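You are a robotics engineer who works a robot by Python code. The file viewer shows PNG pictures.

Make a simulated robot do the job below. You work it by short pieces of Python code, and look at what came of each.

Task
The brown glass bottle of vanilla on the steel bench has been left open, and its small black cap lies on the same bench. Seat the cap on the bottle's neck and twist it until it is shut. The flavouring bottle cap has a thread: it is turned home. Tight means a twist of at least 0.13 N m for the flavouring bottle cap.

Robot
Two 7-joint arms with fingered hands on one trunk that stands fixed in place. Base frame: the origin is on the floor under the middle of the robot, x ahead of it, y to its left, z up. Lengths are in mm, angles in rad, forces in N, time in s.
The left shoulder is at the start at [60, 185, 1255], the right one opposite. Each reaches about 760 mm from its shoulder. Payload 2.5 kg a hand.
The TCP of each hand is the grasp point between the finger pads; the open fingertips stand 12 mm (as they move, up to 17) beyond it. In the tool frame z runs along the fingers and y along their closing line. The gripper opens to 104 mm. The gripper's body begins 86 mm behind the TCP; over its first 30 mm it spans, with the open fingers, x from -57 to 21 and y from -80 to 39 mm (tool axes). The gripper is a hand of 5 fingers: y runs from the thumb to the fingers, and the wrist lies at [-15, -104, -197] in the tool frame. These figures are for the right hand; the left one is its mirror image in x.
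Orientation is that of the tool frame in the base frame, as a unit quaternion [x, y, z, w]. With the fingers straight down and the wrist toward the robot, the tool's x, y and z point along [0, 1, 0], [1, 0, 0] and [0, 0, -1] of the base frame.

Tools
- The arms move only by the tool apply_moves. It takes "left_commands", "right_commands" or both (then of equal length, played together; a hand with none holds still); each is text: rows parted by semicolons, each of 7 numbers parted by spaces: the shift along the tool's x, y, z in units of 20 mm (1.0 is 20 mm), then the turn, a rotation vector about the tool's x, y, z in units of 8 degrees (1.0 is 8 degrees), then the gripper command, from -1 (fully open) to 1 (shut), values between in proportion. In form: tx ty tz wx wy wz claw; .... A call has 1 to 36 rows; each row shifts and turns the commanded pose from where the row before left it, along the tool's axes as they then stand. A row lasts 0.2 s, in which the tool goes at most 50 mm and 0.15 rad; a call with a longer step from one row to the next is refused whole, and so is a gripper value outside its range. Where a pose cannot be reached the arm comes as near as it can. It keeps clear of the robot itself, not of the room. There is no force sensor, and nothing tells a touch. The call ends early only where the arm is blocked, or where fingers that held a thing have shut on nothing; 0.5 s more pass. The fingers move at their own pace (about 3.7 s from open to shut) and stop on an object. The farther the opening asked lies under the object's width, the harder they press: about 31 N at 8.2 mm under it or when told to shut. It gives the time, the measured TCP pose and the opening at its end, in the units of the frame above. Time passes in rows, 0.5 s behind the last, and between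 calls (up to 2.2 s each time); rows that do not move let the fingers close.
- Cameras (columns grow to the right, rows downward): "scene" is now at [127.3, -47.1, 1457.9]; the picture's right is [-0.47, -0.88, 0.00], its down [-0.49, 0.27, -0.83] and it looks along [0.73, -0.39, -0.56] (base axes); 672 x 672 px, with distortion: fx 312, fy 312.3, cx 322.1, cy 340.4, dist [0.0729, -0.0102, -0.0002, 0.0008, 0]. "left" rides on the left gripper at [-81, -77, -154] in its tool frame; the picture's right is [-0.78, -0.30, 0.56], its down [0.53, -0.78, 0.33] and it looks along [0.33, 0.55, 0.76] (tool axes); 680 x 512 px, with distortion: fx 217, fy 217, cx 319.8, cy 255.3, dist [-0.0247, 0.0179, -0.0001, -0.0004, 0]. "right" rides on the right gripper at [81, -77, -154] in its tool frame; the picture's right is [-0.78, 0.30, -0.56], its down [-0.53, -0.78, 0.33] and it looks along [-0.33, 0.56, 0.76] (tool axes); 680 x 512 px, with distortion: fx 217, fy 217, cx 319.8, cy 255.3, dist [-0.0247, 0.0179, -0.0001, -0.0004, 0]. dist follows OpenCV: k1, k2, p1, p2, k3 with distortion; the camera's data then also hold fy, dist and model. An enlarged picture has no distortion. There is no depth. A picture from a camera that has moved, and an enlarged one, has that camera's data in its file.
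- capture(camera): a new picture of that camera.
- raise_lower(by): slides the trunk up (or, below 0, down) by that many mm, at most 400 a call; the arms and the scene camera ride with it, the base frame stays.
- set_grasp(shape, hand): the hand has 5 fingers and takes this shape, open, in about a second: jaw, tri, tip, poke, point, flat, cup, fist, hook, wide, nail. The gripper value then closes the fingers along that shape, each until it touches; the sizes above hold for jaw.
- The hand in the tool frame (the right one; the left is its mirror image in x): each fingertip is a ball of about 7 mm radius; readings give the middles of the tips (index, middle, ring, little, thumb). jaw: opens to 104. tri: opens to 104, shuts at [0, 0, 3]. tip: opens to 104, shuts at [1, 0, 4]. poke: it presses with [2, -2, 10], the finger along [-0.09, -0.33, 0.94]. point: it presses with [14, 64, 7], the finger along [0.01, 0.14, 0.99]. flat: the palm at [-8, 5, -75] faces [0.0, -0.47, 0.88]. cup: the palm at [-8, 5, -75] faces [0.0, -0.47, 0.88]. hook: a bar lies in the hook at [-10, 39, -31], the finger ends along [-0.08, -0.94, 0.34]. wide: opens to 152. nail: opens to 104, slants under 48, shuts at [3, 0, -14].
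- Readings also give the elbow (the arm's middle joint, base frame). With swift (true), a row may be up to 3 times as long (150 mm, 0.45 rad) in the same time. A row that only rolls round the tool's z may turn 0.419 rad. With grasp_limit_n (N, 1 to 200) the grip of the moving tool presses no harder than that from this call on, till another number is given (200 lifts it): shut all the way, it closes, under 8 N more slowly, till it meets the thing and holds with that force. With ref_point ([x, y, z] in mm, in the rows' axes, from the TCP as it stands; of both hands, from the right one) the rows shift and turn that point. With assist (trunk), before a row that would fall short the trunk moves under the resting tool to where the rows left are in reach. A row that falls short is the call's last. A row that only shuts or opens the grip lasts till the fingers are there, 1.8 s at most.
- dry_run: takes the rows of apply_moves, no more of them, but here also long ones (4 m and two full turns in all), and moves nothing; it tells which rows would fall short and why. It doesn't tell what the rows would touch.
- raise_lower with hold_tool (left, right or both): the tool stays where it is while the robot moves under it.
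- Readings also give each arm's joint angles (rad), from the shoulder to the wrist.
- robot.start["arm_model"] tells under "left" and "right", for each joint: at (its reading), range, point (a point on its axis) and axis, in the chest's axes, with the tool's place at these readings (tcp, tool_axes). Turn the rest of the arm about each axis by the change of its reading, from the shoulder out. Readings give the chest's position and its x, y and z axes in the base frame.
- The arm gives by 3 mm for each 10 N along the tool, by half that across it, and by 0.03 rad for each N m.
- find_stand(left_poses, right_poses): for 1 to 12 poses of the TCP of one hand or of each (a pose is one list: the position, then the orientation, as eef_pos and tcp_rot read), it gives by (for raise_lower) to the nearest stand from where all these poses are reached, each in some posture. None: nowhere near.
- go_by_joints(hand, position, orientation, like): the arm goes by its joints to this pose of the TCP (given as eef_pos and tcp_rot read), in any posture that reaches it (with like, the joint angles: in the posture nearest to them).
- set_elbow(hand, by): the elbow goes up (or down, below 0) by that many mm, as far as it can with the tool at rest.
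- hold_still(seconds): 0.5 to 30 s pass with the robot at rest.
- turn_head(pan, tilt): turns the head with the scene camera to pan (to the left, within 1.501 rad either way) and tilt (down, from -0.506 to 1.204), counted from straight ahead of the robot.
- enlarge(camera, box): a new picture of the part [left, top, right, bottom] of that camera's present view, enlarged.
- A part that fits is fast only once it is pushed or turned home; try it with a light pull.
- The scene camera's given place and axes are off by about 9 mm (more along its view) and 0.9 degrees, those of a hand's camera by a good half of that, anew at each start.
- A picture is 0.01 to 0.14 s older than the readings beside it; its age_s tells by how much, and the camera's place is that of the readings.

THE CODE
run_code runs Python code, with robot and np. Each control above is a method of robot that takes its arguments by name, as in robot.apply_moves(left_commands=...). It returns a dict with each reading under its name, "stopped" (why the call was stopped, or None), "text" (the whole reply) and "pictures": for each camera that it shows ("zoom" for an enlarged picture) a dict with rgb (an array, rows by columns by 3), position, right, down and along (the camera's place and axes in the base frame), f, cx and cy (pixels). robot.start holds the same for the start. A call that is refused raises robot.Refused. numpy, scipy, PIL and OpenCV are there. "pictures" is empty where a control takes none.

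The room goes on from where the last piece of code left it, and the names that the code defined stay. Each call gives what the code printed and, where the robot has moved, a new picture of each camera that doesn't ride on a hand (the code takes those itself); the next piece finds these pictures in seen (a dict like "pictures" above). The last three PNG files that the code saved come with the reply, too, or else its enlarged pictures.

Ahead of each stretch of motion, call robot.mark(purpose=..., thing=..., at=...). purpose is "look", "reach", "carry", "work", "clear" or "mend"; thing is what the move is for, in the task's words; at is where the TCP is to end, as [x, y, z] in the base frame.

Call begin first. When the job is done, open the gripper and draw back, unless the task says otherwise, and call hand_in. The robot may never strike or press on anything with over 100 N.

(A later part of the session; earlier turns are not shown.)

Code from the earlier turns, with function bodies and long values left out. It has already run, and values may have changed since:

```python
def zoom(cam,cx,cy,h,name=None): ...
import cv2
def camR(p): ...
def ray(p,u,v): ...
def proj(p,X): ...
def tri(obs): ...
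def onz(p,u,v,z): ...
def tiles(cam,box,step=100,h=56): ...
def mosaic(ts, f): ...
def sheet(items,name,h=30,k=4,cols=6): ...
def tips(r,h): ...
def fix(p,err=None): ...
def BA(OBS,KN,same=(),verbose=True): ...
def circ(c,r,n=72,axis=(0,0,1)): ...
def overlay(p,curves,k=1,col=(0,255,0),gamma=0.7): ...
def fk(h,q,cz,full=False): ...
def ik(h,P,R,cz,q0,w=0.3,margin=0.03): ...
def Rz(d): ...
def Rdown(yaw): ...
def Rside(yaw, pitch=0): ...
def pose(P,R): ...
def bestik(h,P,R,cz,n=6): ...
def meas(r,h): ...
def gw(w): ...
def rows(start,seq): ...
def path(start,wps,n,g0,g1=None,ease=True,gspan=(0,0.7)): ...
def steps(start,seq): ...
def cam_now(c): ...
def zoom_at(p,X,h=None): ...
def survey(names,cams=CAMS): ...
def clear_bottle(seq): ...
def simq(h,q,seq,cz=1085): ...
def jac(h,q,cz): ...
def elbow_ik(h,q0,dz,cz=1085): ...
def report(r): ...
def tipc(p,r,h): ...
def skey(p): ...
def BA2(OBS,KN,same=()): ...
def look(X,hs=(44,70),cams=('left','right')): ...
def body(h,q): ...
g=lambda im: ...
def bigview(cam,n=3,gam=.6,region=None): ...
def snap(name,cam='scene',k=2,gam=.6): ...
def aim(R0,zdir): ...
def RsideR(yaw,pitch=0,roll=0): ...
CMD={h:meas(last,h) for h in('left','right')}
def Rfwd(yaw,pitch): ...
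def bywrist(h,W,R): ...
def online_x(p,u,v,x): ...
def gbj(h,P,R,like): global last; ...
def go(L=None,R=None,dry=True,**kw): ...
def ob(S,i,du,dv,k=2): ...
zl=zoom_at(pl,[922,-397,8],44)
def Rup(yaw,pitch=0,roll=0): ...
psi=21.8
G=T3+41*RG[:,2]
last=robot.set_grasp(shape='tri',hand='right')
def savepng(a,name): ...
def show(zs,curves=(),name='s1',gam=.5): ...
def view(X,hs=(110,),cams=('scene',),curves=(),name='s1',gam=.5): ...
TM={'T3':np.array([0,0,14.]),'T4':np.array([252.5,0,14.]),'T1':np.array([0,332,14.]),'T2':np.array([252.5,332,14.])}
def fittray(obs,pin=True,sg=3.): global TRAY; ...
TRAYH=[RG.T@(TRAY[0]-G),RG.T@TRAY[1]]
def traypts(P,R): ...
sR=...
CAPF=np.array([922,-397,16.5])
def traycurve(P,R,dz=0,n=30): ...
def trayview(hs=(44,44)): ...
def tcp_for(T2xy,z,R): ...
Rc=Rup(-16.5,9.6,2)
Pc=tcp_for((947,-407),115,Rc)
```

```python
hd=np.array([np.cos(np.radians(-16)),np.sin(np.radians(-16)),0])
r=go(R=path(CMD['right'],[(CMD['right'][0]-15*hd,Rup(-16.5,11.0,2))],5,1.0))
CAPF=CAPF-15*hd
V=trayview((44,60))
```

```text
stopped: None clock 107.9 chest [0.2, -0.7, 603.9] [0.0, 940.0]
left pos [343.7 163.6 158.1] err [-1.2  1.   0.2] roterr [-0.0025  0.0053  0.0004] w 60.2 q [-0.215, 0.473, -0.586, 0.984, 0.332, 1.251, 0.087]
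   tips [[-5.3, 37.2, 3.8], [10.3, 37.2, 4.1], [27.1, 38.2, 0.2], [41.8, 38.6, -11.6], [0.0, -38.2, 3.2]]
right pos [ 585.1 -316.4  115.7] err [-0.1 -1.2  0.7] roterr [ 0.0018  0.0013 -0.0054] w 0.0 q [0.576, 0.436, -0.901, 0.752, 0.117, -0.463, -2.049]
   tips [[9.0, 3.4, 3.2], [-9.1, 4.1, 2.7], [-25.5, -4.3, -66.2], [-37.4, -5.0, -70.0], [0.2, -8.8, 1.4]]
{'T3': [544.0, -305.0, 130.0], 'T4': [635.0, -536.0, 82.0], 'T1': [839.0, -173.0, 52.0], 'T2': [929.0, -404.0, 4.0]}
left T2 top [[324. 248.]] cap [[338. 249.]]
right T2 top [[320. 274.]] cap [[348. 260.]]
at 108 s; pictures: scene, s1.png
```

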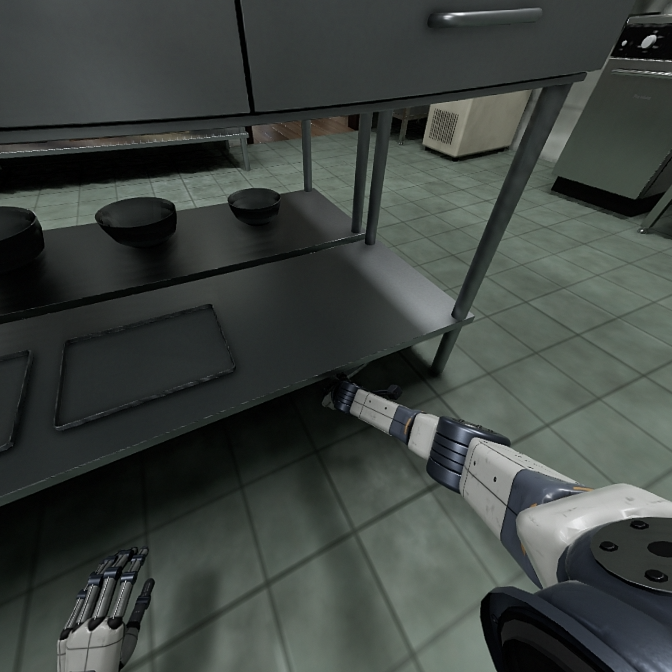

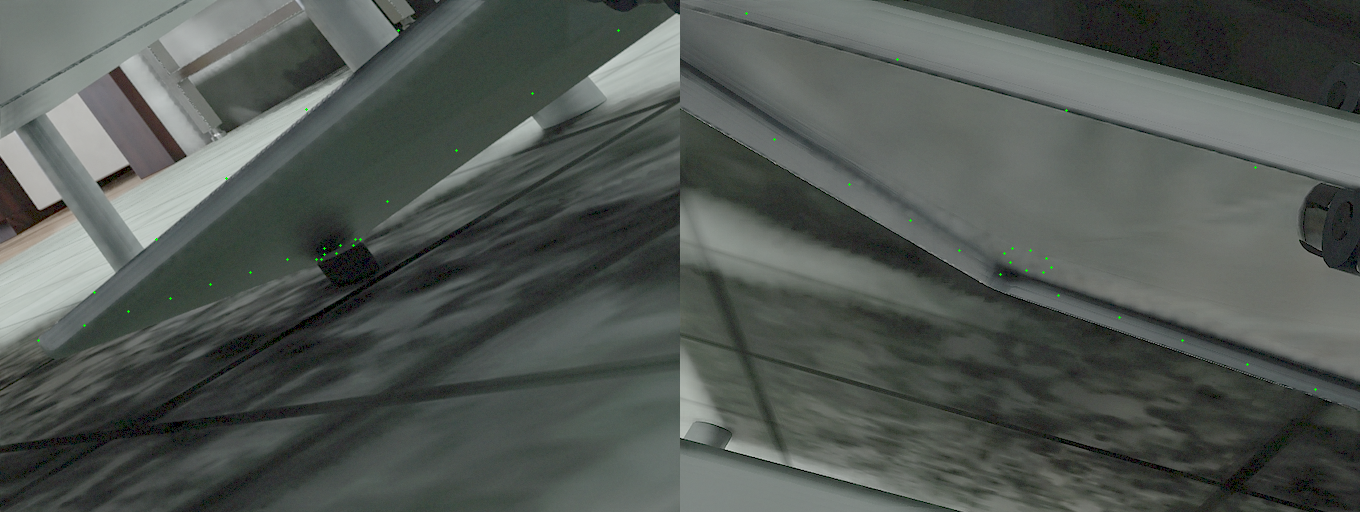

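```python
def pose_for(T2,R): return (np.array(T2,float)-R@(TRAYH[0]+TRAYH[1]@(TM['T2']-[0,0,14])),R)
T2c=traypts(*CMD['right'])['T2']; print(T2c)
t=pose_for(T2c-120*hd,Rup(-16.5,15,2)); print(t[0])
robot.mark(purpose='mend',thing='dropped cap, drawn out with the tray',at=[float(x) for x in t[0].round()])
r=go(R=path(CMD['right'],[t],16,1.0))
CAPF=CAPF-120*hd
V=trayview((44,60))
```

```text
[ 930.07997663 -401.1245807     3.89581218]
[ 478.09069374 -284.57989026  139.49963739]
stopped: None clock 111.4 chest [0.2, -0.8, 603.9] [0.0, 940.0]
left pos [343.7 163.6 158.1] err [-1.2  1.   0.2] roterr [-0.0025  0.0053  0.0004] w 60.2 q [-0.215, 0.473, -0.586, 0.984, 0.332, 1.251, 0.087]
   tips [[-5.3, 37.2, 3.8], [10.3, 37.2, 4.1], [27.1, 38.2, 0.2], [41.8, 38.6, -11.6], [0.0, -38.2, 3.2]]
right pos [ 478.1 -284.6  139.9] err [ 0.  -0.   0.4] roterr [-0.001  -0.0001 -0.0019] w 0.0 q [0.239, 0.721, -0.853, 1.52, 0.026, -0.85, -1.859]
   tips [[9.0, 3.4, 3.2], [-9.1, 4.1, 2.7], [-25.5, -4.3, -66.2], [-37.4, -5.0, -70.0], [0.2, -8.8, 1.4]]
{'T3': [438.0, -274.0, 157.0], 'T4': [526.0, -503.0, 99.0], 'T1': [727.0, -139.0, 62.0], 'T2': [815.0, -369.0, 4.0]}
left T2 top [[320. 245.]] cap [[346. 244.]]
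right T2 top [[320. 278.]] cap [[346. 258.]]
at 111 s; pictures: scene, s1.png
```

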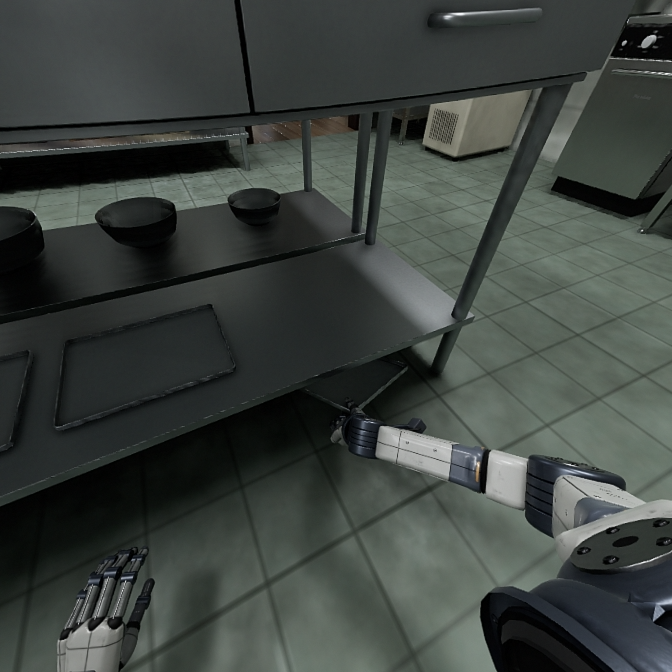

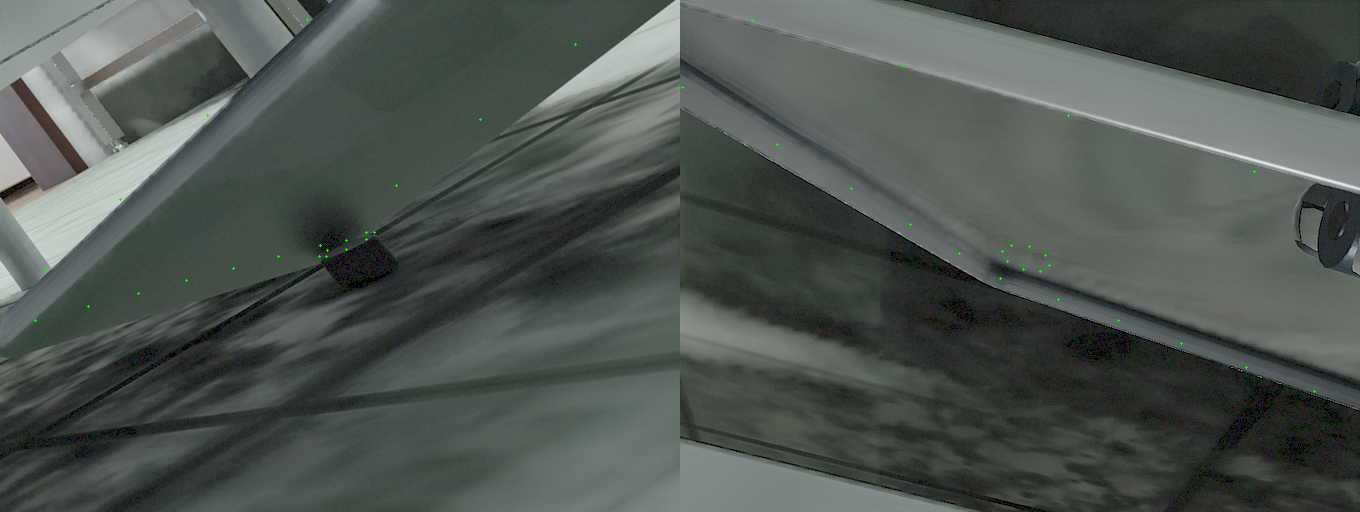

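```python
P_,R_=CMD['right']; capT=R_.T@(CAPF-P_)
def pose_cap(c,R): return (np.array([c[0],c[1],16.5])-R@capT,R)
w1=pose_cap((620,-325),Rup(-6,16,2)); w2=pose_cap((445,-325),Rup(12,16,2)); print(w1[0],w2[0])
s1_=path(CMD['right'],[w1],16,1.0); s2_=path(w1,[w2],16,1.0)
print(robot.dry_run(right_commands=rows(CMD['right'],s1_+s2_))['text'].split('\n')[0])
print(simq('right',np.array(last['right_joint angles']),s1_+s2_,605)[7::8].round(2))
robot.mark(purpose='mend',thing='dropped cap, drawn out with the tray',at=[float(x) for x in w2[0].round()])
r=go(R=s1_); CAPF=np.array([620,-325,16.5])
V=trayview((44,60))
```

```text
[ 299.59928407 -308.52711789  145.11040767] [ 135.19041077 -408.34262436  145.11040767]
every row is in reach
[[-0.06  0.95 -0.82  1.8  -0.13 -0.79 -1.7   0.  ]
 [-0.41  1.14 -0.75  1.96 -0.46 -0.7  -1.41  0.  ]
 [-0.8   1.34 -0.67  1.86 -1.16 -0.59 -0.74  0.  ]
 [-0.94  1.39 -0.8   1.59 -1.76 -0.78 -0.2   0.  ]]
stopped: None clock 115.0 chest [0.8, 0.5, 606.0] [0.0, 940.0]
left pos [343.7 163.7 158.3] err [-1.2  1.1  0.4] roterr [-0.0036  0.004   0.0022] w 60.2 q [-0.211, 0.469, -0.586, 0.974, 0.33, 1.258, 0.089]
   tips [[-5.3, 37.2, 3.8], [10.3, 37.2, 4.1], [27.1, 38.2, 0.2], [41.8, 38.6, -11.6], [0.0, -38.2, 3.2]]
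right pos [ 298.8 -309.5  146.4] err [-0.8 -1.   1.3] roterr [ 0.0041  0.0047 -0.0009] w 0.0 q [-0.412, 1.136, -0.749, 1.958, -0.443, -0.696, -1.417]
   tips [[9.0, 3.4, 3.2], [-9.1, 4.1, 2.7], [-25.5, -4.3, -66.2], [-37.4, -5.0, -70.0], [0.2, -8.8, 1.4]]
{'T3': [258.0, -306.0, 164.0], 'T4': [385.0, -515.0, 102.0], 'T1': [515.0, -121.0, 65.0], 'T2': [642.0, -330.0, 3.0]}
left T2 top [[298. 252.]] cap [[356. 239.]]
right T2 top [[323. 278.]] cap [[348. 261.]]
at 115 s; pictures: scene, s1.png
```

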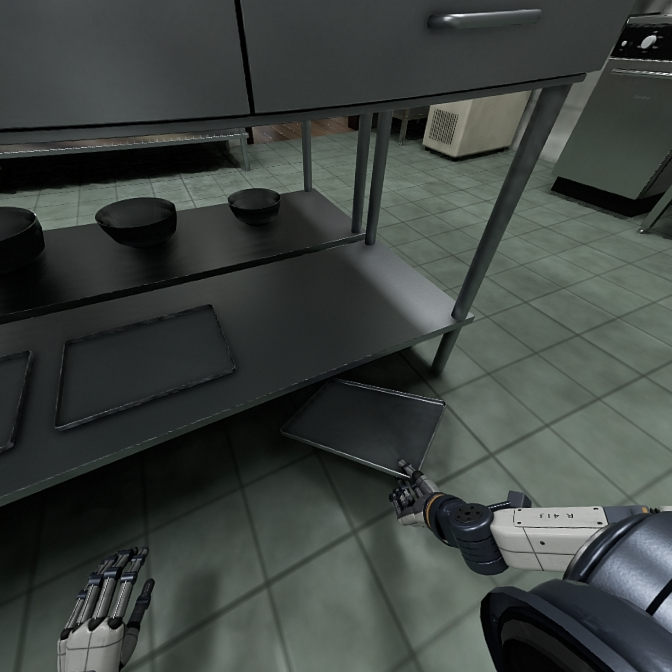

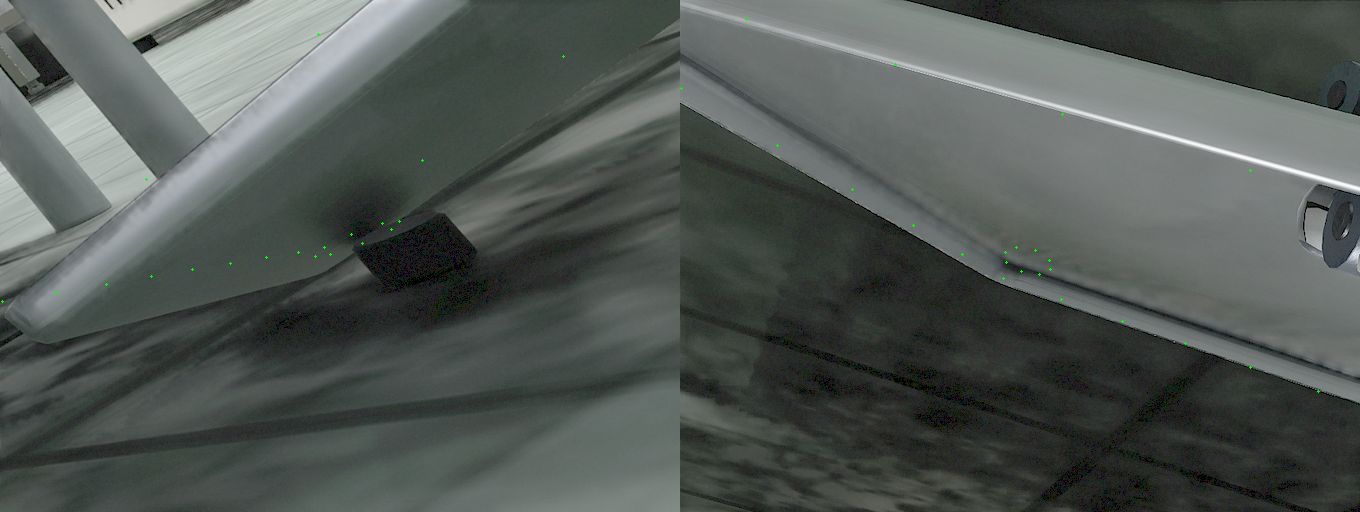

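```python
z=fix(V[0]); print(onz(z,399,230,16.5),onz(z,431,269,0),onz(z,415,250,8))
zl_=fix(zl); print('ref',onz(zl_,331,248,16.5),onz(zl_,346,274,0))
savepng(cv2.resize((255*(V[0]['rgb']/255)**.33).astype(np.uint8)[170:330,290:510],None,fx=4,fy=4,interpolation=cv2.INTER_CUBIC),'s1')
```

```text
[ 601.56102133 -320.9720086    16.5       ] [ 602.27672181 -321.04846577    0.        ] [ 602.20199105 -321.17971945    8.        ]
ref [ 911.06871808 -388.59273974   16.5       ] [ 914.57078644 -388.56430268    0.        ]
at 115 s; pictures: s1.png
```

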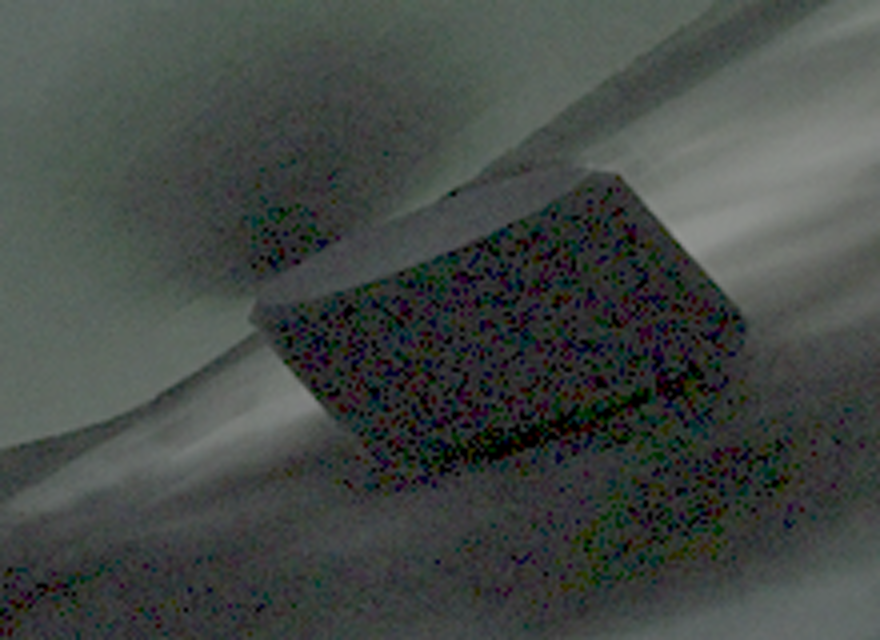

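```python
wa=pose_cap((535,-322),Rup(3,16,2)); w2=pose_cap((445,-333),Rup(12,16,2))
r=go(R=path(CMD['right'],[wa,w2],18,1.0)); CAPF=np.array([430,-336,16.5])
V=trayview((44,60))
```

```text
stopped: None clock 118.9 chest [0.4, -1.3, 605.1] [0.0, 940.0]
left pos [343.7 163.7 158.1] err [-1.2  1.1  0.2] roterr [-0.003   0.003   0.0008] w 60.2 q [-0.216, 0.473, -0.586, 0.986, 0.332, 1.251, 0.087]
   tips [[-5.3, 37.2, 3.8], [10.3, 37.2, 4.1], [27.1, 38.2, 0.2], [41.8, 38.6, -11.6], [0.0, -38.2, 3.2]]
right pos [ 134.7 -416.9  145.4] err [-0.5 -0.6  0.3] roterr [0.0037 0.0011 0.0004] w 0.0 q [-0.888, 1.407, -0.862, 1.56, -1.775, -0.799, -0.152]
   tips [[9.0, 3.4, 3.2], [-9.1, 4.1, 2.7], [-25.5, -4.3, -66.2], [-37.4, -5.0, -70.0], [0.2, -8.8, 1.4]]
{'T3': [95.0, -427.0, 163.0], 'T4': [281.0, -586.0, 102.0], 'T1': [282.0, -170.0, 65.0], 'T2': [468.0, -329.0, 4.0]}
right T2 top [[319. 283.]] cap [[355. 252.]]
at 119 s; pictures: scene, s1.png
```

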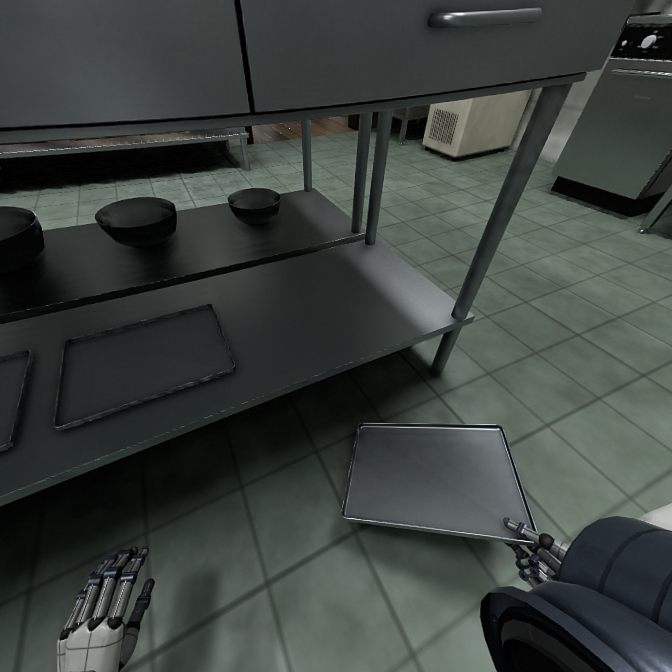

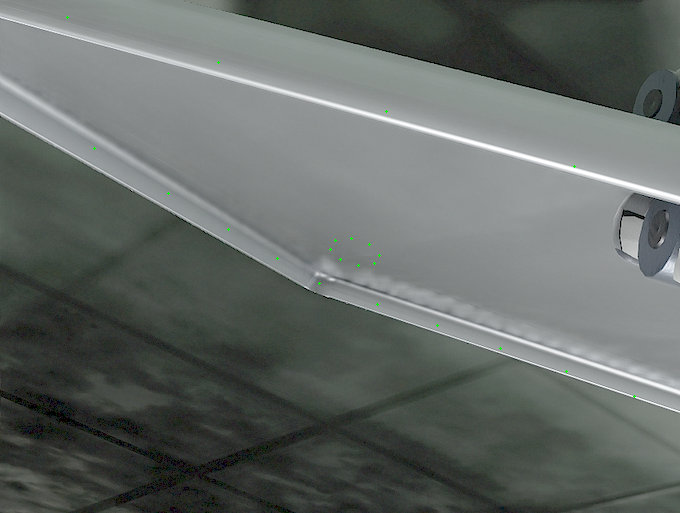

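```python
sR=path(CMD['right'],[((128,-417,165),Rup(12,12,2)),((165,-390,225),Rup(30,0,1)),((235,-345,270),Rup(48,-8,1))],22,1.0)
print(steps(CMD['right'],sR),[round(max(v[0] for v in traypts(*q[:2]).values())) for q in sR])
robot.mark(purpose='mend',thing='empty tray, back to the shelf',at=[467,-383,226])
r=go(R=sR)
PR=meas(last,'right')
V2=view(np.mean(list(traypts(*PR).values()),0),(140,),('scene',),curves=[traycurve(*PR,14,2),circ(CAPF,12,8)],name='s2')
```

```text
(np.float64(12.7), np.float64(0.052)) [468, 468, 468, 469, 470, 471, 472, 474, 476, 478, 478, 477, 477, 476, 475, 475, 474, 474, 473, 473, 473, 473]
stopped: None clock 124.2 chest [0.5, -1.2, 605.6] [0.0, 940.0]
left pos [343.7 163.6 158.1] err [-1.2  1.   0.2] roterr [-0.0016  0.0039  0.0014] w 60.2 q [-0.215, 0.471, -0.586, 0.983, 0.33, 1.253, 0.087]
   tips [[-5.3, 37.2, 3.8], [10.3, 37.2, 4.1], [27.1, 38.2, 0.2], [41.8, 38.6, -11.6], [0.0, -38.2, 3.2]]
right pos [ 235.8 -344.9  271.6] err [0.8 0.1 1.6] roterr [-0.003  -0.0019 -0.0021] w 0.0 q [-0.663, 1.667, -0.883, 1.585, -2.386, -1.093, 0.082]
   tips [[9.0, 3.4, 3.2], [-8.9, 3.0, 3.8], [-25.5, -4.3, -66.2], [-37.4, -5.0, -70.0], [0.2, -8.8, 1.4]]
at 124 s; pictures: scene, s2.png
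```

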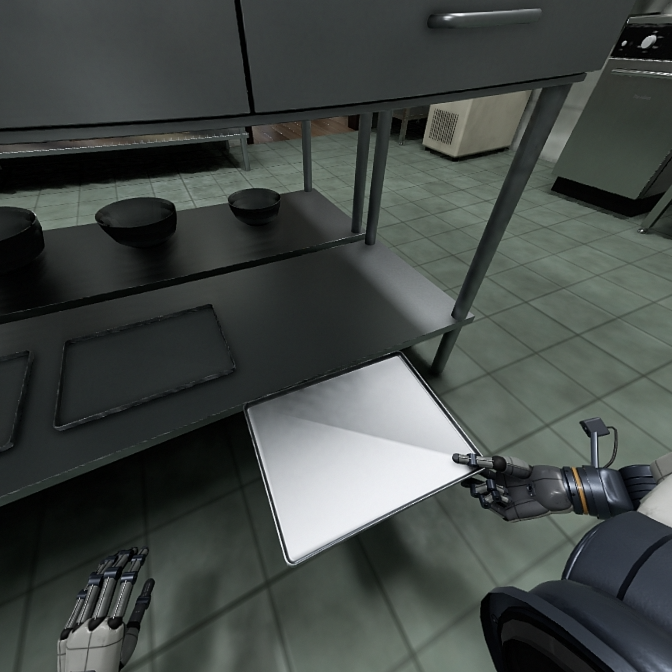

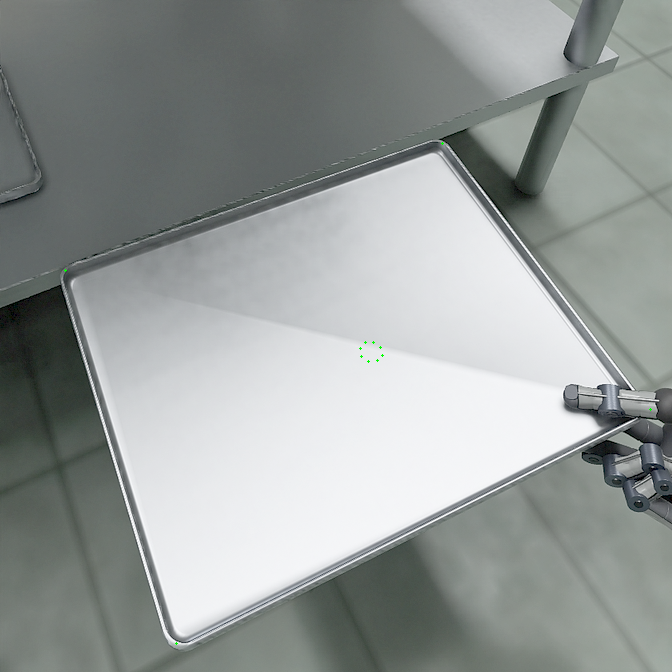

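```python
sR=path(CMD['right'],[(G+[3,0,27],Rup(psi+1,-7,1))],14,1.0)
print(simq('right',np.array(last['right_joint angles']),sR,605)[3::3].round(2))
r=go(R=sR)
if r: V2=view(CAPF,(56,),('scene',),curves=[circ(CAPF,12,8)],name='s2')
```

```text
[[-0.6   1.62 -0.78  1.57 -2.4  -0.96  0.22  0.  ]
 [-0.45  1.51 -0.67  1.53 -2.5  -0.73  0.42  0.  ]
 [-0.17  1.36 -0.69  1.45 -2.73 -0.5   0.69  0.  ]
 [ 0.09  1.27 -0.82  1.37 -2.86 -0.38  0.85  0.  ]]
stopped: None clock 127.7 chest [0.5, -1.3, 605.4] [0.0, 940.0]
left pos [343.7 163.6 158.1] err [-1.2  1.   0.2] roterr [-0.0016  0.0039  0.0014] w 60.2 q [-0.215, 0.473, -0.586, 0.983, 0.33, 1.253, 0.087]
   tips [[-5.3, 37.2, 3.8], [10.3, 37.2, 4.1], [27.1, 38.2, 0.2], [41.8, 38.6, -11.6], [0.0, -38.2, 3.2]]
right pos [ 469.2 -383.1  251. ] err [-0.9  0.2 -0.5] roterr [ 0.0016  0.0016 -0.0025] w 0.0 q [0.208, 1.29, -0.979, 1.368, -2.707, -0.387, 0.747]
   tips [[9.0, 3.4, 3.2], [-8.9, 3.0, 3.8], [-25.5, -4.3, -66.2], [-37.4, -5.0, -70.0], [0.2, -8.8, 1.4]]
at 128 s; pictures: scene, s2.png
```

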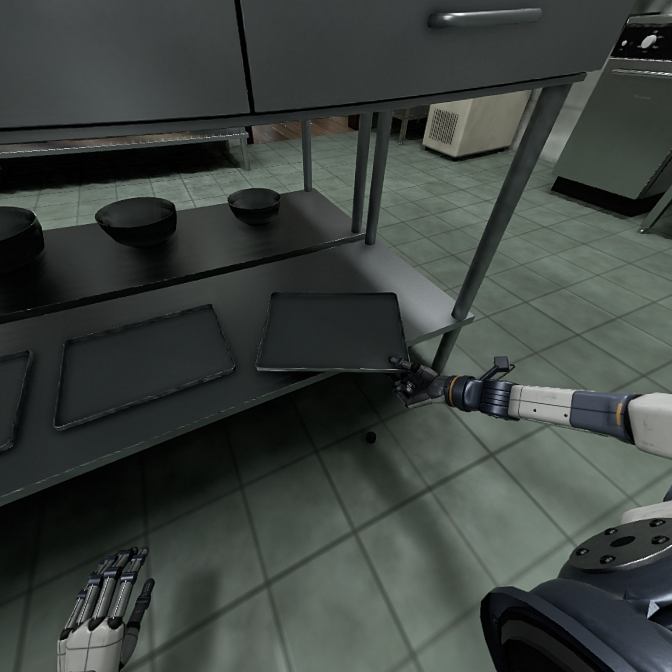

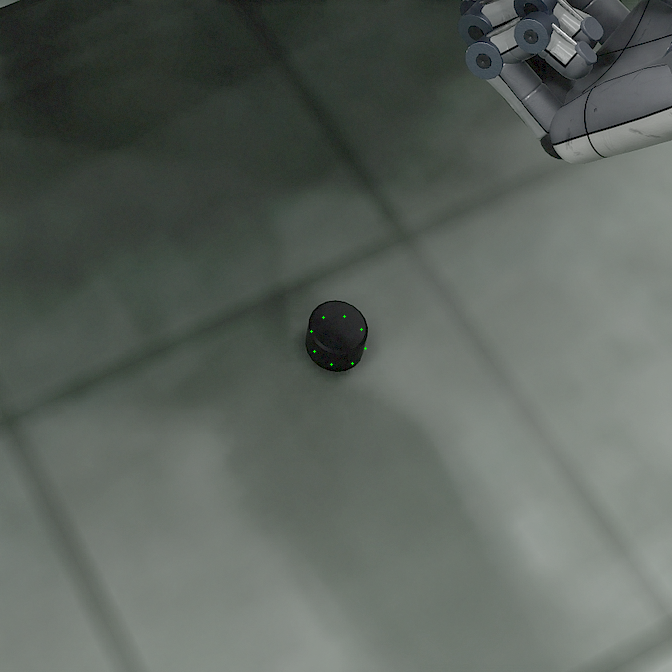

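```python
CAPF=onz(fix(V2[0]),338,326,16.5); print(CAPF); OBF=[(V2[0],338,326)]
Pd=np.array([485,-400,225.]); Rd=Rup(40,-3.5,1)
print({n:v.round().tolist() for n,v in traypts(Pd,Rd).items()})
sR=path(CMD['right'],[(Pd+[0,0,14],Rup(40,-6,1)),(Pd,Rd)],12,1.0)
sR+=[(Pd,Rup(40,-1,0),1.0),(Pd,Rup(40,-1,0),gw(46))]
r=go(R=sR)
if r: V2=view([600,-290,230],(120,),('scene',),name='s2')
```

```text
[ 435.3762588  -339.62149742   16.5       ]
{'T3': [452.0, -430.0, 228.0], 'T4': [700.0, -476.0, 224.0], 'T1': [512.0, -104.0, 210.0], 'T2': [760.0, -150.0, 206.0]}
stopped: None clock 131.8 chest [0.4, -1.2, 605.0] [0.0, 940.0]
left pos [343.7 163.7 157.9] err [-1.2  1.1  0. ] roterr [-0.003   0.003   0.0008] w 60.2 q [-0.215, 0.473, -0.586, 0.984, 0.332, 1.253, 0.087]
   tips [[-5.3, 37.2, 3.8], [10.3, 37.2, 4.1], [27.1, 38.2, 0.2], [41.8, 38.6, -11.6], [0.0, -38.2, 3.2]]
right pos [ 484.9 -400.6  226.2] err [-0.1 -0.6  1.2] roterr [-0.0012 -0.0053  0.001 ] w 46.5 q [0.927, 1.079, -1.923, 0.77, -2.806, -0.888, 0.932]
   tips [[7.7, 30.6, 4.6], [-8.6, 30.2, 4.0], [-24.8, -7.6, -55.2], [-36.5, -6.8, -64.0], [-0.1, -30.9, 2.7]]
at 132 s; pictures: scene, s2.png
```

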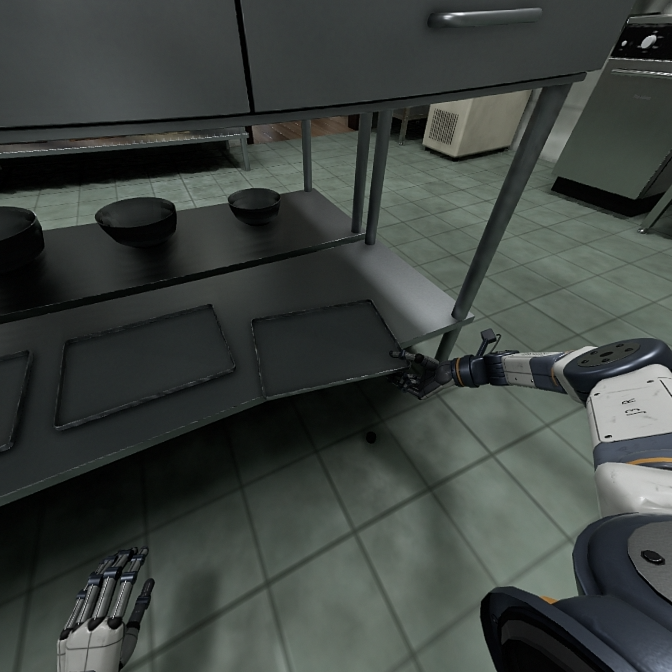

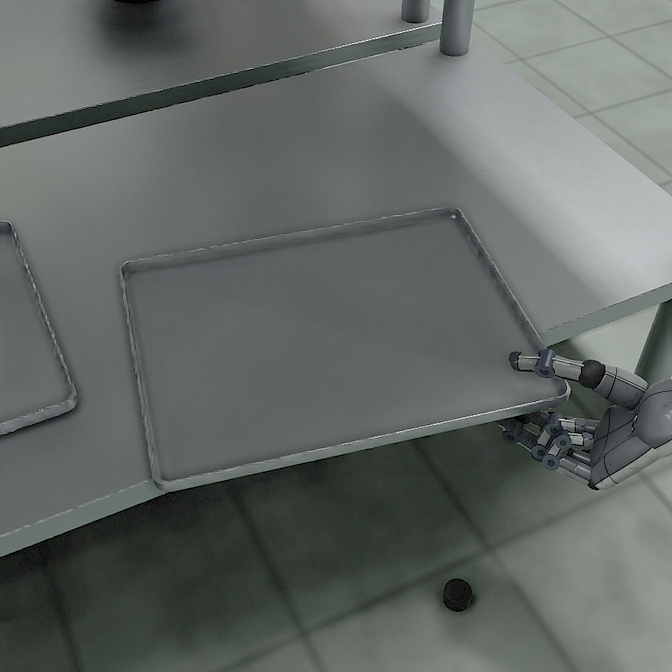

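```python
sc=fix(V2[0]); cs={n:onz(sc,u,v,236) for n,(u,v) in dict(T1=(158,484),T2=(123,264),T4=(458,209),T3=(567,396)).items()}; print(cs,np.mean(list(cs.values()),0))
r=go(R=path(CMD['right'],[(Pd-70*Rd[:,2]*[1,1,0],Rup(40,-1)),((360,-460,240),Rup(25,5))],10,gw(46)))
qR=np.array(last['right_joint angles'])
RP=Rfwd(-10,62); PP=np.array([425,-318,240.])
qt,e=ik('right',PP,RP,605,np.array([-0.3,0.6,0.1,2.0,0.1,-0.8,0.6])); print(qt.round(2),e)
for t in np.linspace(0,1,11):
    P,R,pp=fk('right',qR+(qt-qR)*t,605,True); print(round(t,1),P.round(),'cam',(P+R@[81,-77,-154]).round(),'wrist',pp[5].round(),'elbow',pp[3].round())
```

```text
{'T1': array([ 514.70539646, -101.24802096,  236.        ]), 'T2': array([ 764.79107495, -149.87577743,  236.        ]), 'T4': array([ 699.61020565, -476.78175425,  236.        ]), 'T3': array([ 452.55125436, -425.26455001,  236.        ])} [ 607.91448286 -288.29252567  236.        ]
stopped: None clock 134.2 chest [0.5, 0.4, 605.9] [0.0, 940.0]
left pos [343.7 163.8 157.9] err [-1.2  1.2  0. ] roterr [-0.003   0.003   0.0008] w 60.2 q [-0.211, 0.469, -0.586, 0.974, 0.33, 1.257, 0.089]
   tips [[-5.3, 37.2, 3.8], [10.3, 37.2, 4.1], [27.1, 38.2, 0.2], [41.8, 38.6, -11.6], [0.0, -38.2, 3.2]]
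right pos [ 360.4 -459.3  240.2] err [0.4 0.7 0.2] roterr [ 0.001  -0.001  -0.0027] w 46.5 q [0.918, 1.566, -2.021, 1.372, -2.58, -0.604, 0.691]
   tips [[7.7, 30.6, 4.6], [-8.6, 30.2, 4.0], [-25.1, -7.3, -55.3], [-36.4, -8.1, -61.6], [-0.1, -30.9, 2.7]]
[-0.43  0.5   0.12  1.99 -0.02 -0.51  0.58] 0.0003506403494799104
0.0 [ 360. -459.  241.] cam [ 261. -595.  331.] wrist [ 183. -525.  362.] elbow [  70. -455.  586.]
0.1 [ 423. -410.  261.] cam [ 300. -549.  306.] wrist [ 228. -479.  346.] elbow [  92. -451.  567.]
0.2 [ 468. -366.  278.] cam [ 326. -493.  277.] wrist [ 260. -427.  332.] elbow [ 107. -444.  543.]
0.3 [ 497. -332.  288.] cam [ 339. -430.  250.] wrist [ 281. -375.  324.] elbow [ 115. -435.  516.]
0.4 [ 514. -307.  290.] cam [ 342. -365.  231.] wrist [ 293. -329.  321.] elbow [ 116. -423.  488.]
0.5 [ 519. -292.  285.] cam [ 339. -302.  224.] wrist [ 299. -292.  325.] elbow [ 108. -409.  460.]
0.6 [ 514. -285.  274.] cam [ 333. -248.  232.] wrist [ 299. -268.  333.] elbow [  94. -393.  435.]
0.7 [ 502. -282.  261.] cam [ 326. -209.  251.] wrist [ 295. -258.  343.] elbow [  73. -376.  413.]
0.8 [ 482. -286.  249.] cam [ 321. -190.  278.] wrist [ 285. -262.  352.] elbow [  46. -357.  396.]
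0.9 [ 456. -298.  241.] cam [ 313. -192.  309.] wrist [ 267. -277.  359.] elbow [  15. -337.  386.]
1.0 [ 425. -318.  240.] cam [ 301. -214.  340.] wrist [ 240. -301.  365.] elbow [ -19. -317.  382.]
at 134 s; pictures: scene
```

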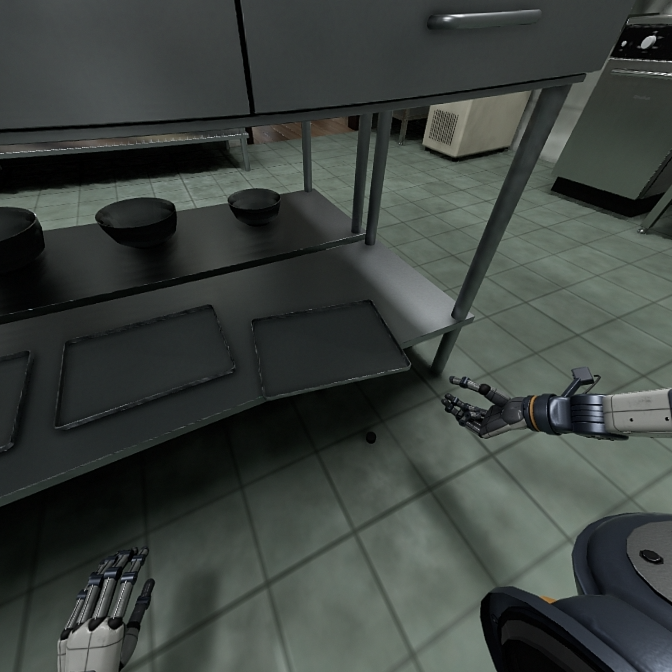

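```python
HP=np.array([[x,y,z] for x in(-58,24) for y in(-55,55) for z in(-110,-40)]+[[0,-40,12],[16,40,12],[-16,40,12],[81,-77,-130]],float)
def boxdist(X,lo,hi): return np.linalg.norm(np.maximum(0,np.maximum(np.array(lo)-X,X-np.array(hi))),axis=-1)
for PP in([350,-340,330],[330,-330,230],[400,-330,340],[300,-400,250]):
    qt,e=ik('right',np.array(PP,float),RP,605,np.array([-0.3,0.6,0.1,2.0,0.1,-0.8,0.6]))
    ds=[]
    for t in np.linspace(0,1,11):
        P,R=fk('right',qR+(qt-qR)*t,605); ds.append(round(boxdist(P+HP@R.T,[448,-480,185],[900,0,238]).min()))
    print(PP,qt.round(2),round(e,1),ds)
```

```text
[350, -340, 330] [-0.85  0.57  0.52  2.4   0.28 -0.6   0.53] 0.0 [73, 9, 9, 1, 24, 47, 47, 40, 61, 79, 114]
[330, -330, 230] [-0.82  0.4   0.3   2.12 -0.   -0.28  0.55] 0.0 [73, 16, 0, 0, 0, 0, 0, 0, 0, 34, 75]
[400, -330, 340] [-0.57  0.66  0.37  2.34  0.24 -0.77  0.57] 0.0 [73, 4, 0, 29, 46, 84, 79, 73, 63, 75, 106]
[300, -400, 250] [-1.04  0.58  0.51  2.06  0.18 -0.1   0.63] 0.0 [73, 20, 0, 0, 0, 0, 0, 9, 36, 69, 107]
at 134 s; pictures: none, as the robot has not moved
```

```python
sR=path(CMD['right'],[((370,-400,260),RsideR(5,30,0)),((425,-318,240),RP)],30,gw(46))
print(steps(CMD['right'],sR)); print(simq('right',qR,sR,605)[4::5].round(2))
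print(robot.dry_run(right_commands=rows(CMD['right'],sR+path(sR[-1][:2],[((612,-318,236),RP)],6,gw(46))))['text'].split('\n')[0])
```

```text
(np.float64(10.0), np.float64(0.136))
[[ 0.98  1.65 -2.02  1.56 -2.47 -0.33  0.37  0.  ]
 [ 0.8   1.67 -1.83  1.95 -0.48 -0.55 -2.1   0.  ]
 [ 0.74  1.4  -1.89  2.03 -0.51 -1.34 -2.62  0.  ]
 [ 1.31  1.28 -2.57  1.99 -0.65 -1.37 -3.    8.91]
 [ 1.33  1.28 -2.57  1.69 -1.16 -0.97 -3.   68.81]
 [ 1.46  1.3  -2.57  1.63 -1.38 -0.69 -3.   81.8 ]]
right hand would fall short: row 20, 21, 22, 23, 24, 25, 26, 27, 28 (row 20: joint 3, 7 at its end (1 is at the shoulder); short by 4.0 mm and 0.07 rad; another posture of the arm reaches the last pose; with assist the robot looks for a place from which the rows are in reach)
at 134 s; pictures: scene
```

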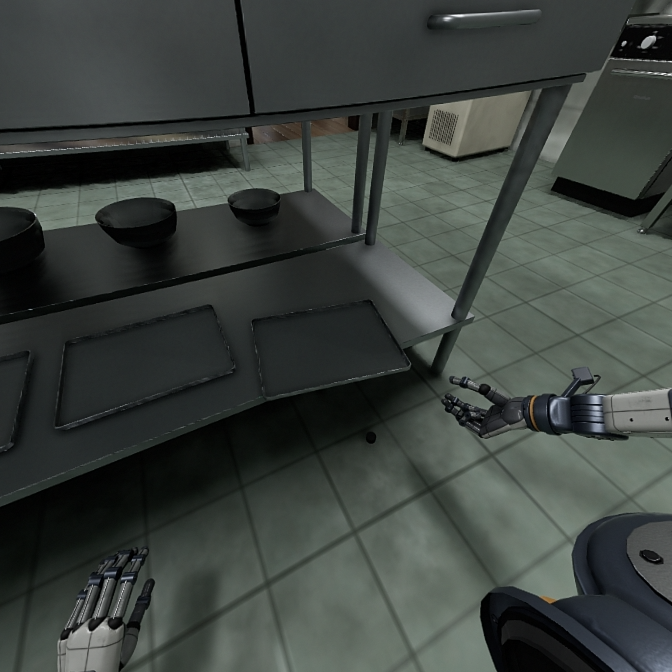

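```python
robot.mark(purpose='mend',thing='empty tray, pushed back to its place',at=[612,-318,236])
r=go(R=path(CMD['right'],[((355,-460,330),Rup(25,5))],5,gw(46)))
qR=np.array(last['right_joint angles']); PP=np.array([410,-325,330.])
qt,e=ik('right',PP,RP,605,np.array([-0.3,0.6,0.1,2.0,0.1,-0.8,0.6]))
ds=[];hi_=[]
for t in np.linspace(0,1,21):
    P,R=fk('right',qR+(qt-qR)*t,605); X=P+HP@R.T; ds.append(round(boxdist(X,[448,-480,185],[900,0,238]).min())); hi_.append(X[:,2].max())
print(ds,max(hi_))
if min(ds)>40 and max(hi_)<620:
    gbj('right',PP,RP,qt)
    last=robot.set_grasp(shape='poke',hand='right')
    r=go(R=path(CMD['right'],[((435,-317,250),RP),((455,-317,235.5),RP)],7,-1)); print(tips(last,'right')[0])
    V=view([470,-317,230],(70,),('right',),name='s2')
```

```text
stopped: None clock 136.1 chest [0.5, 0.4, 605.9] [0.0, 940.0]
left pos [343.7 163.8 157.9] err [-1.2  1.2  0. ] roterr [-0.003   0.003   0.0008] w 60.2 q [-0.211, 0.469, -0.586, 0.974, 0.33, 1.257, 0.089]
   tips [[-5.3, 37.2, 3.8], [10.3, 37.2, 4.1], [27.1, 38.2, 0.2], [41.8, 38.6, -11.6], [0.0, -38.2, 3.2]]
right pos [ 355.5 -460.5  330.2] err [ 0.5 -0.5  0.2] roterr [ 0.0023 -0.0017  0.0004] w 46.5 q [0.63, 1.848, -1.553, 1.63, -2.878, -0.555, 1.005]
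   tips [[7.7, 30.6, 4.6], [-8.6, 30.2, 4.0], [-25.1, -7.3, -55.3], [-36.4, -8.1, -61.6], [-0.1, -30.9, 2.7]]
[93, 77, 79, 74, 81, 89, 94, 105, 118, 115, 114, 116, 121, 128, 122, 110, 94, 83, 79, 82, 92] 501.53515163895094
None
left pos [343.6 164.  157.9] err [-1.3  1.4  0. ] roterr [-0.0025  0.0053  0.0004] w 60.2 q [-0.213, 0.471, -0.586, 0.977, 0.33, 1.255, 0.089]
   tips [[-5.3, 37.2, 3.8], [10.3, 37.2, 4.1], [27.1, 38.2, 0.2], [41.8, 38.6, -11.6], [0.0, -38.2, 3.2]]
right pos [ 409.8 -325.   330.3] err [-0.2  0.   0.3] roterr [-0.0023  0.0027  0.0031] w 46.5 q [-0.511, 0.634, 0.309, 2.293, 0.204, -0.773, 0.555]
   tips [[7.7, 30.6, 4.6], [-8.6, 30.2, 4.0], [-25.1, -7.3, -55.3], [-36.4, -8.1, -61.6], [-0.1, -30.9, 2.7]]
stopped: None clock 143.8 chest [0.5, 0.4, 605.5] [0.0, 940.0]
left pos [343.6 163.8 157.9] err [-1.3  1.2  0. ] roterr [-0.0039  0.0024  0.0017] w 60.2 q [-0.213, 0.471, -0.586, 0.977, 0.33, 1.255, 0.087]
   tips [[-5.3, 37.2, 3.8], [10.3, 37.2, 4.1], [27.1, 38.2, 0.2], [41.8, 38.6, -11.6], [0.0, -38.2, 3.2]]
right pos [ 455.8 -317.6  235.6] err [ 0.8 -0.6  0.1] roterr [ 0.0021 -0.0018  0.0015] w 0.2 q [-0.293, 0.469, 0.089, 1.89, 0.031, -0.522, 0.497]
   tips [[1.5, 0.9, 3.0], [-8.4, -3.5, -47.1], [-24.5, -7.0, -55.6], [-36.5, -9.3, -60.9], [5.5, -3.5, -41.3]]
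[ 458.2324488  -316.49700809  233.38040506]
at 144 s; pictures: scene, s2.png
```

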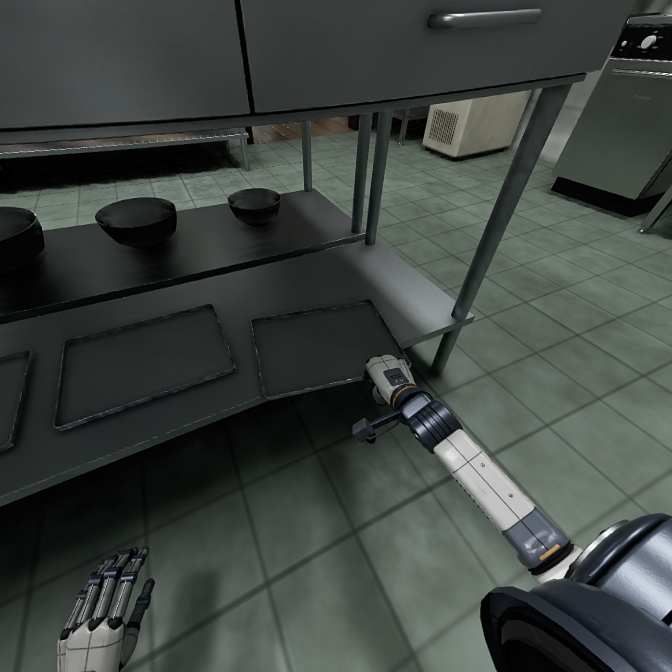

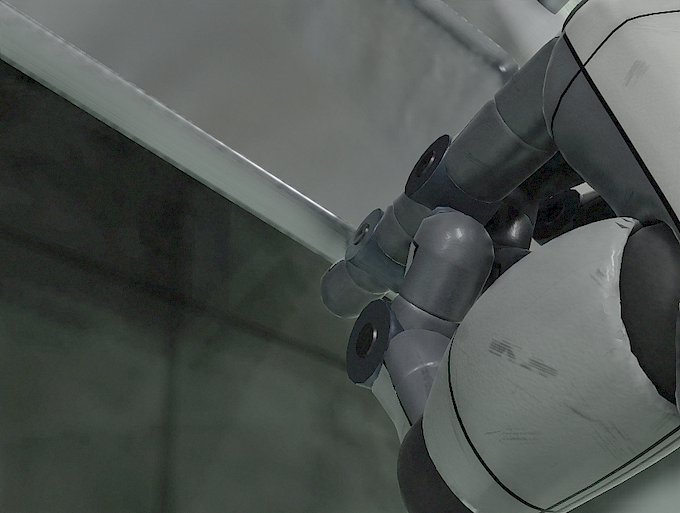

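```python
sR=path(CMD['right'],[((460,-280.5,235.5),RP)],4,-1)
sR+=path(sR[-1][:2],[((612,-321,235.5),RP)],16,-1)
sR+=path(sR[-1][:2],[((596,-321,242),RP),((480,-335,275),Rfwd(-12,72)),((420,-338,250),Rfwd(-15,80))],10,-1)
r=go(R=sR)
V2=view([748,-301,230],(110,),('scene',),curves=[np.array([[625.8,-134,235],[876,-134,236],[625.8,-466,235],[876,-466,236]])],name='s2')
```

```text
stopped: None clock 150.1 chest [0.5, 0.4, 605.4] [0.0, 940.0]
left pos [343.7 163.8 157.9] err [-1.2  1.2  0. ] roterr [-0.0039  0.0024  0.0017] w 60.2 q [-0.213, 0.471, -0.586, 0.979, 0.33, 1.255, 0.087]
   tips [[-5.3, 37.2, 3.8], [10.3, 37.2, 4.1], [27.1, 38.2, 0.2], [41.8, 38.6, -11.6], [0.0, -38.2, 3.2]]
right pos [ 419.4 -337.8  249. ] err [-0.6  0.2 -1. ] roterr [-0.0019 -0.0037  0.0012] w 0.2 q [-0.255, 0.661, 0.12, 2.025, 0.298, -1.007, 0.525]
   tips [[1.5, 0.9, 3.0], [-8.4, -3.5, -47.1], [-24.5, -7.0, -55.6], [-36.5, -9.3, -60.9], [5.5, -3.5, -41.3]]
at 150 s; pictures: scene, s2.png
```

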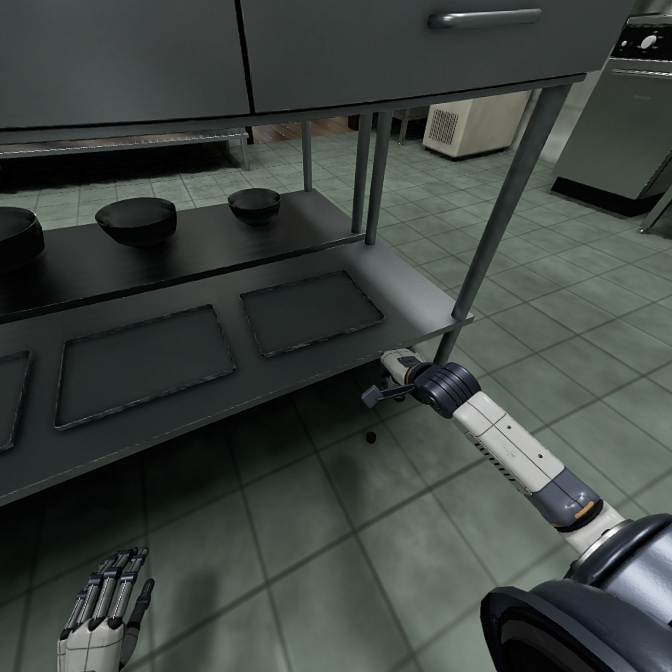

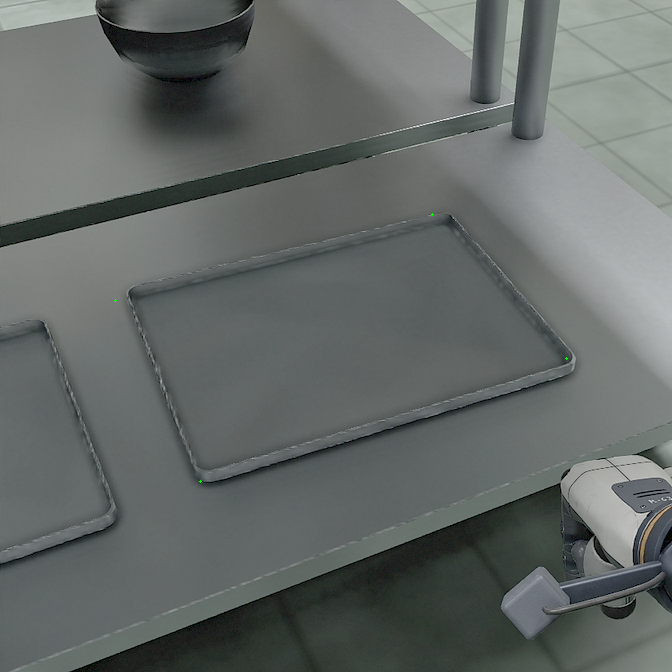

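```python
robot.mark(purpose='mend',thing='black cap on the floor',at=[435,-340,13])
last=robot.set_grasp(shape='tri',hand='right')
RC=Rdown(-20)
sR=path(CMD['right'],[((425,-338,140),RC),((CAPF[0],CAPF[1],50),RC)],12,-1,gw(44))
tL=bywrist('left',(190,170,135),Rfwd(-58,26))
sL=path(CMD['left'],[tL],12,gw(60),-1)
r=go(sL,sR)
if r:
    V=view(CAPF,(44,44),('left','right'),curves=[circ(CAPF,12,16)],name='s2',gam=.4)
    for z in V: print(proj(fix(z),CAPF))
```

```text
stopped: None clock 154.4 chest [0.5, 0.4, 605.4] [0.0, 940.0]
left pos [295.5 -26.2 142.3] err [-0.   0.9 -0. ] roterr [-0.0003  0.0067 -0.0014] w 104.2 q [-0.003, 0.361, -0.937, 0.965, -0.003, 1.098, 0.22]
   tips [[-5.8, 58.9, 3.3], [11.0, 58.4, 3.9], [27.1, 60.5, -0.1], [42.6, 54.5, -17.7], [0.2, -60.3, 2.2]]
right pos [ 435.  -340.4   49.2] err [-0.4 -0.8 -0.8] roterr [-0.0033 -0.0023 -0.0008] w 41.9 q [0.072, 0.412, -0.12, 1.133, 0.15, -0.586, 0.471]
   tips [[7.8, 29.7, 4.0], [-8.6, 28.5, 4.0], [-24.5, -7.0, -55.6], [-37.3, -7.0, -61.3], [-0.2, -30.0, 3.0]]
[[337.67561069 253.3063572 ]]
[[337.64650374 253.84579791]]
at 154 s; pictures: scene, s2.png
```

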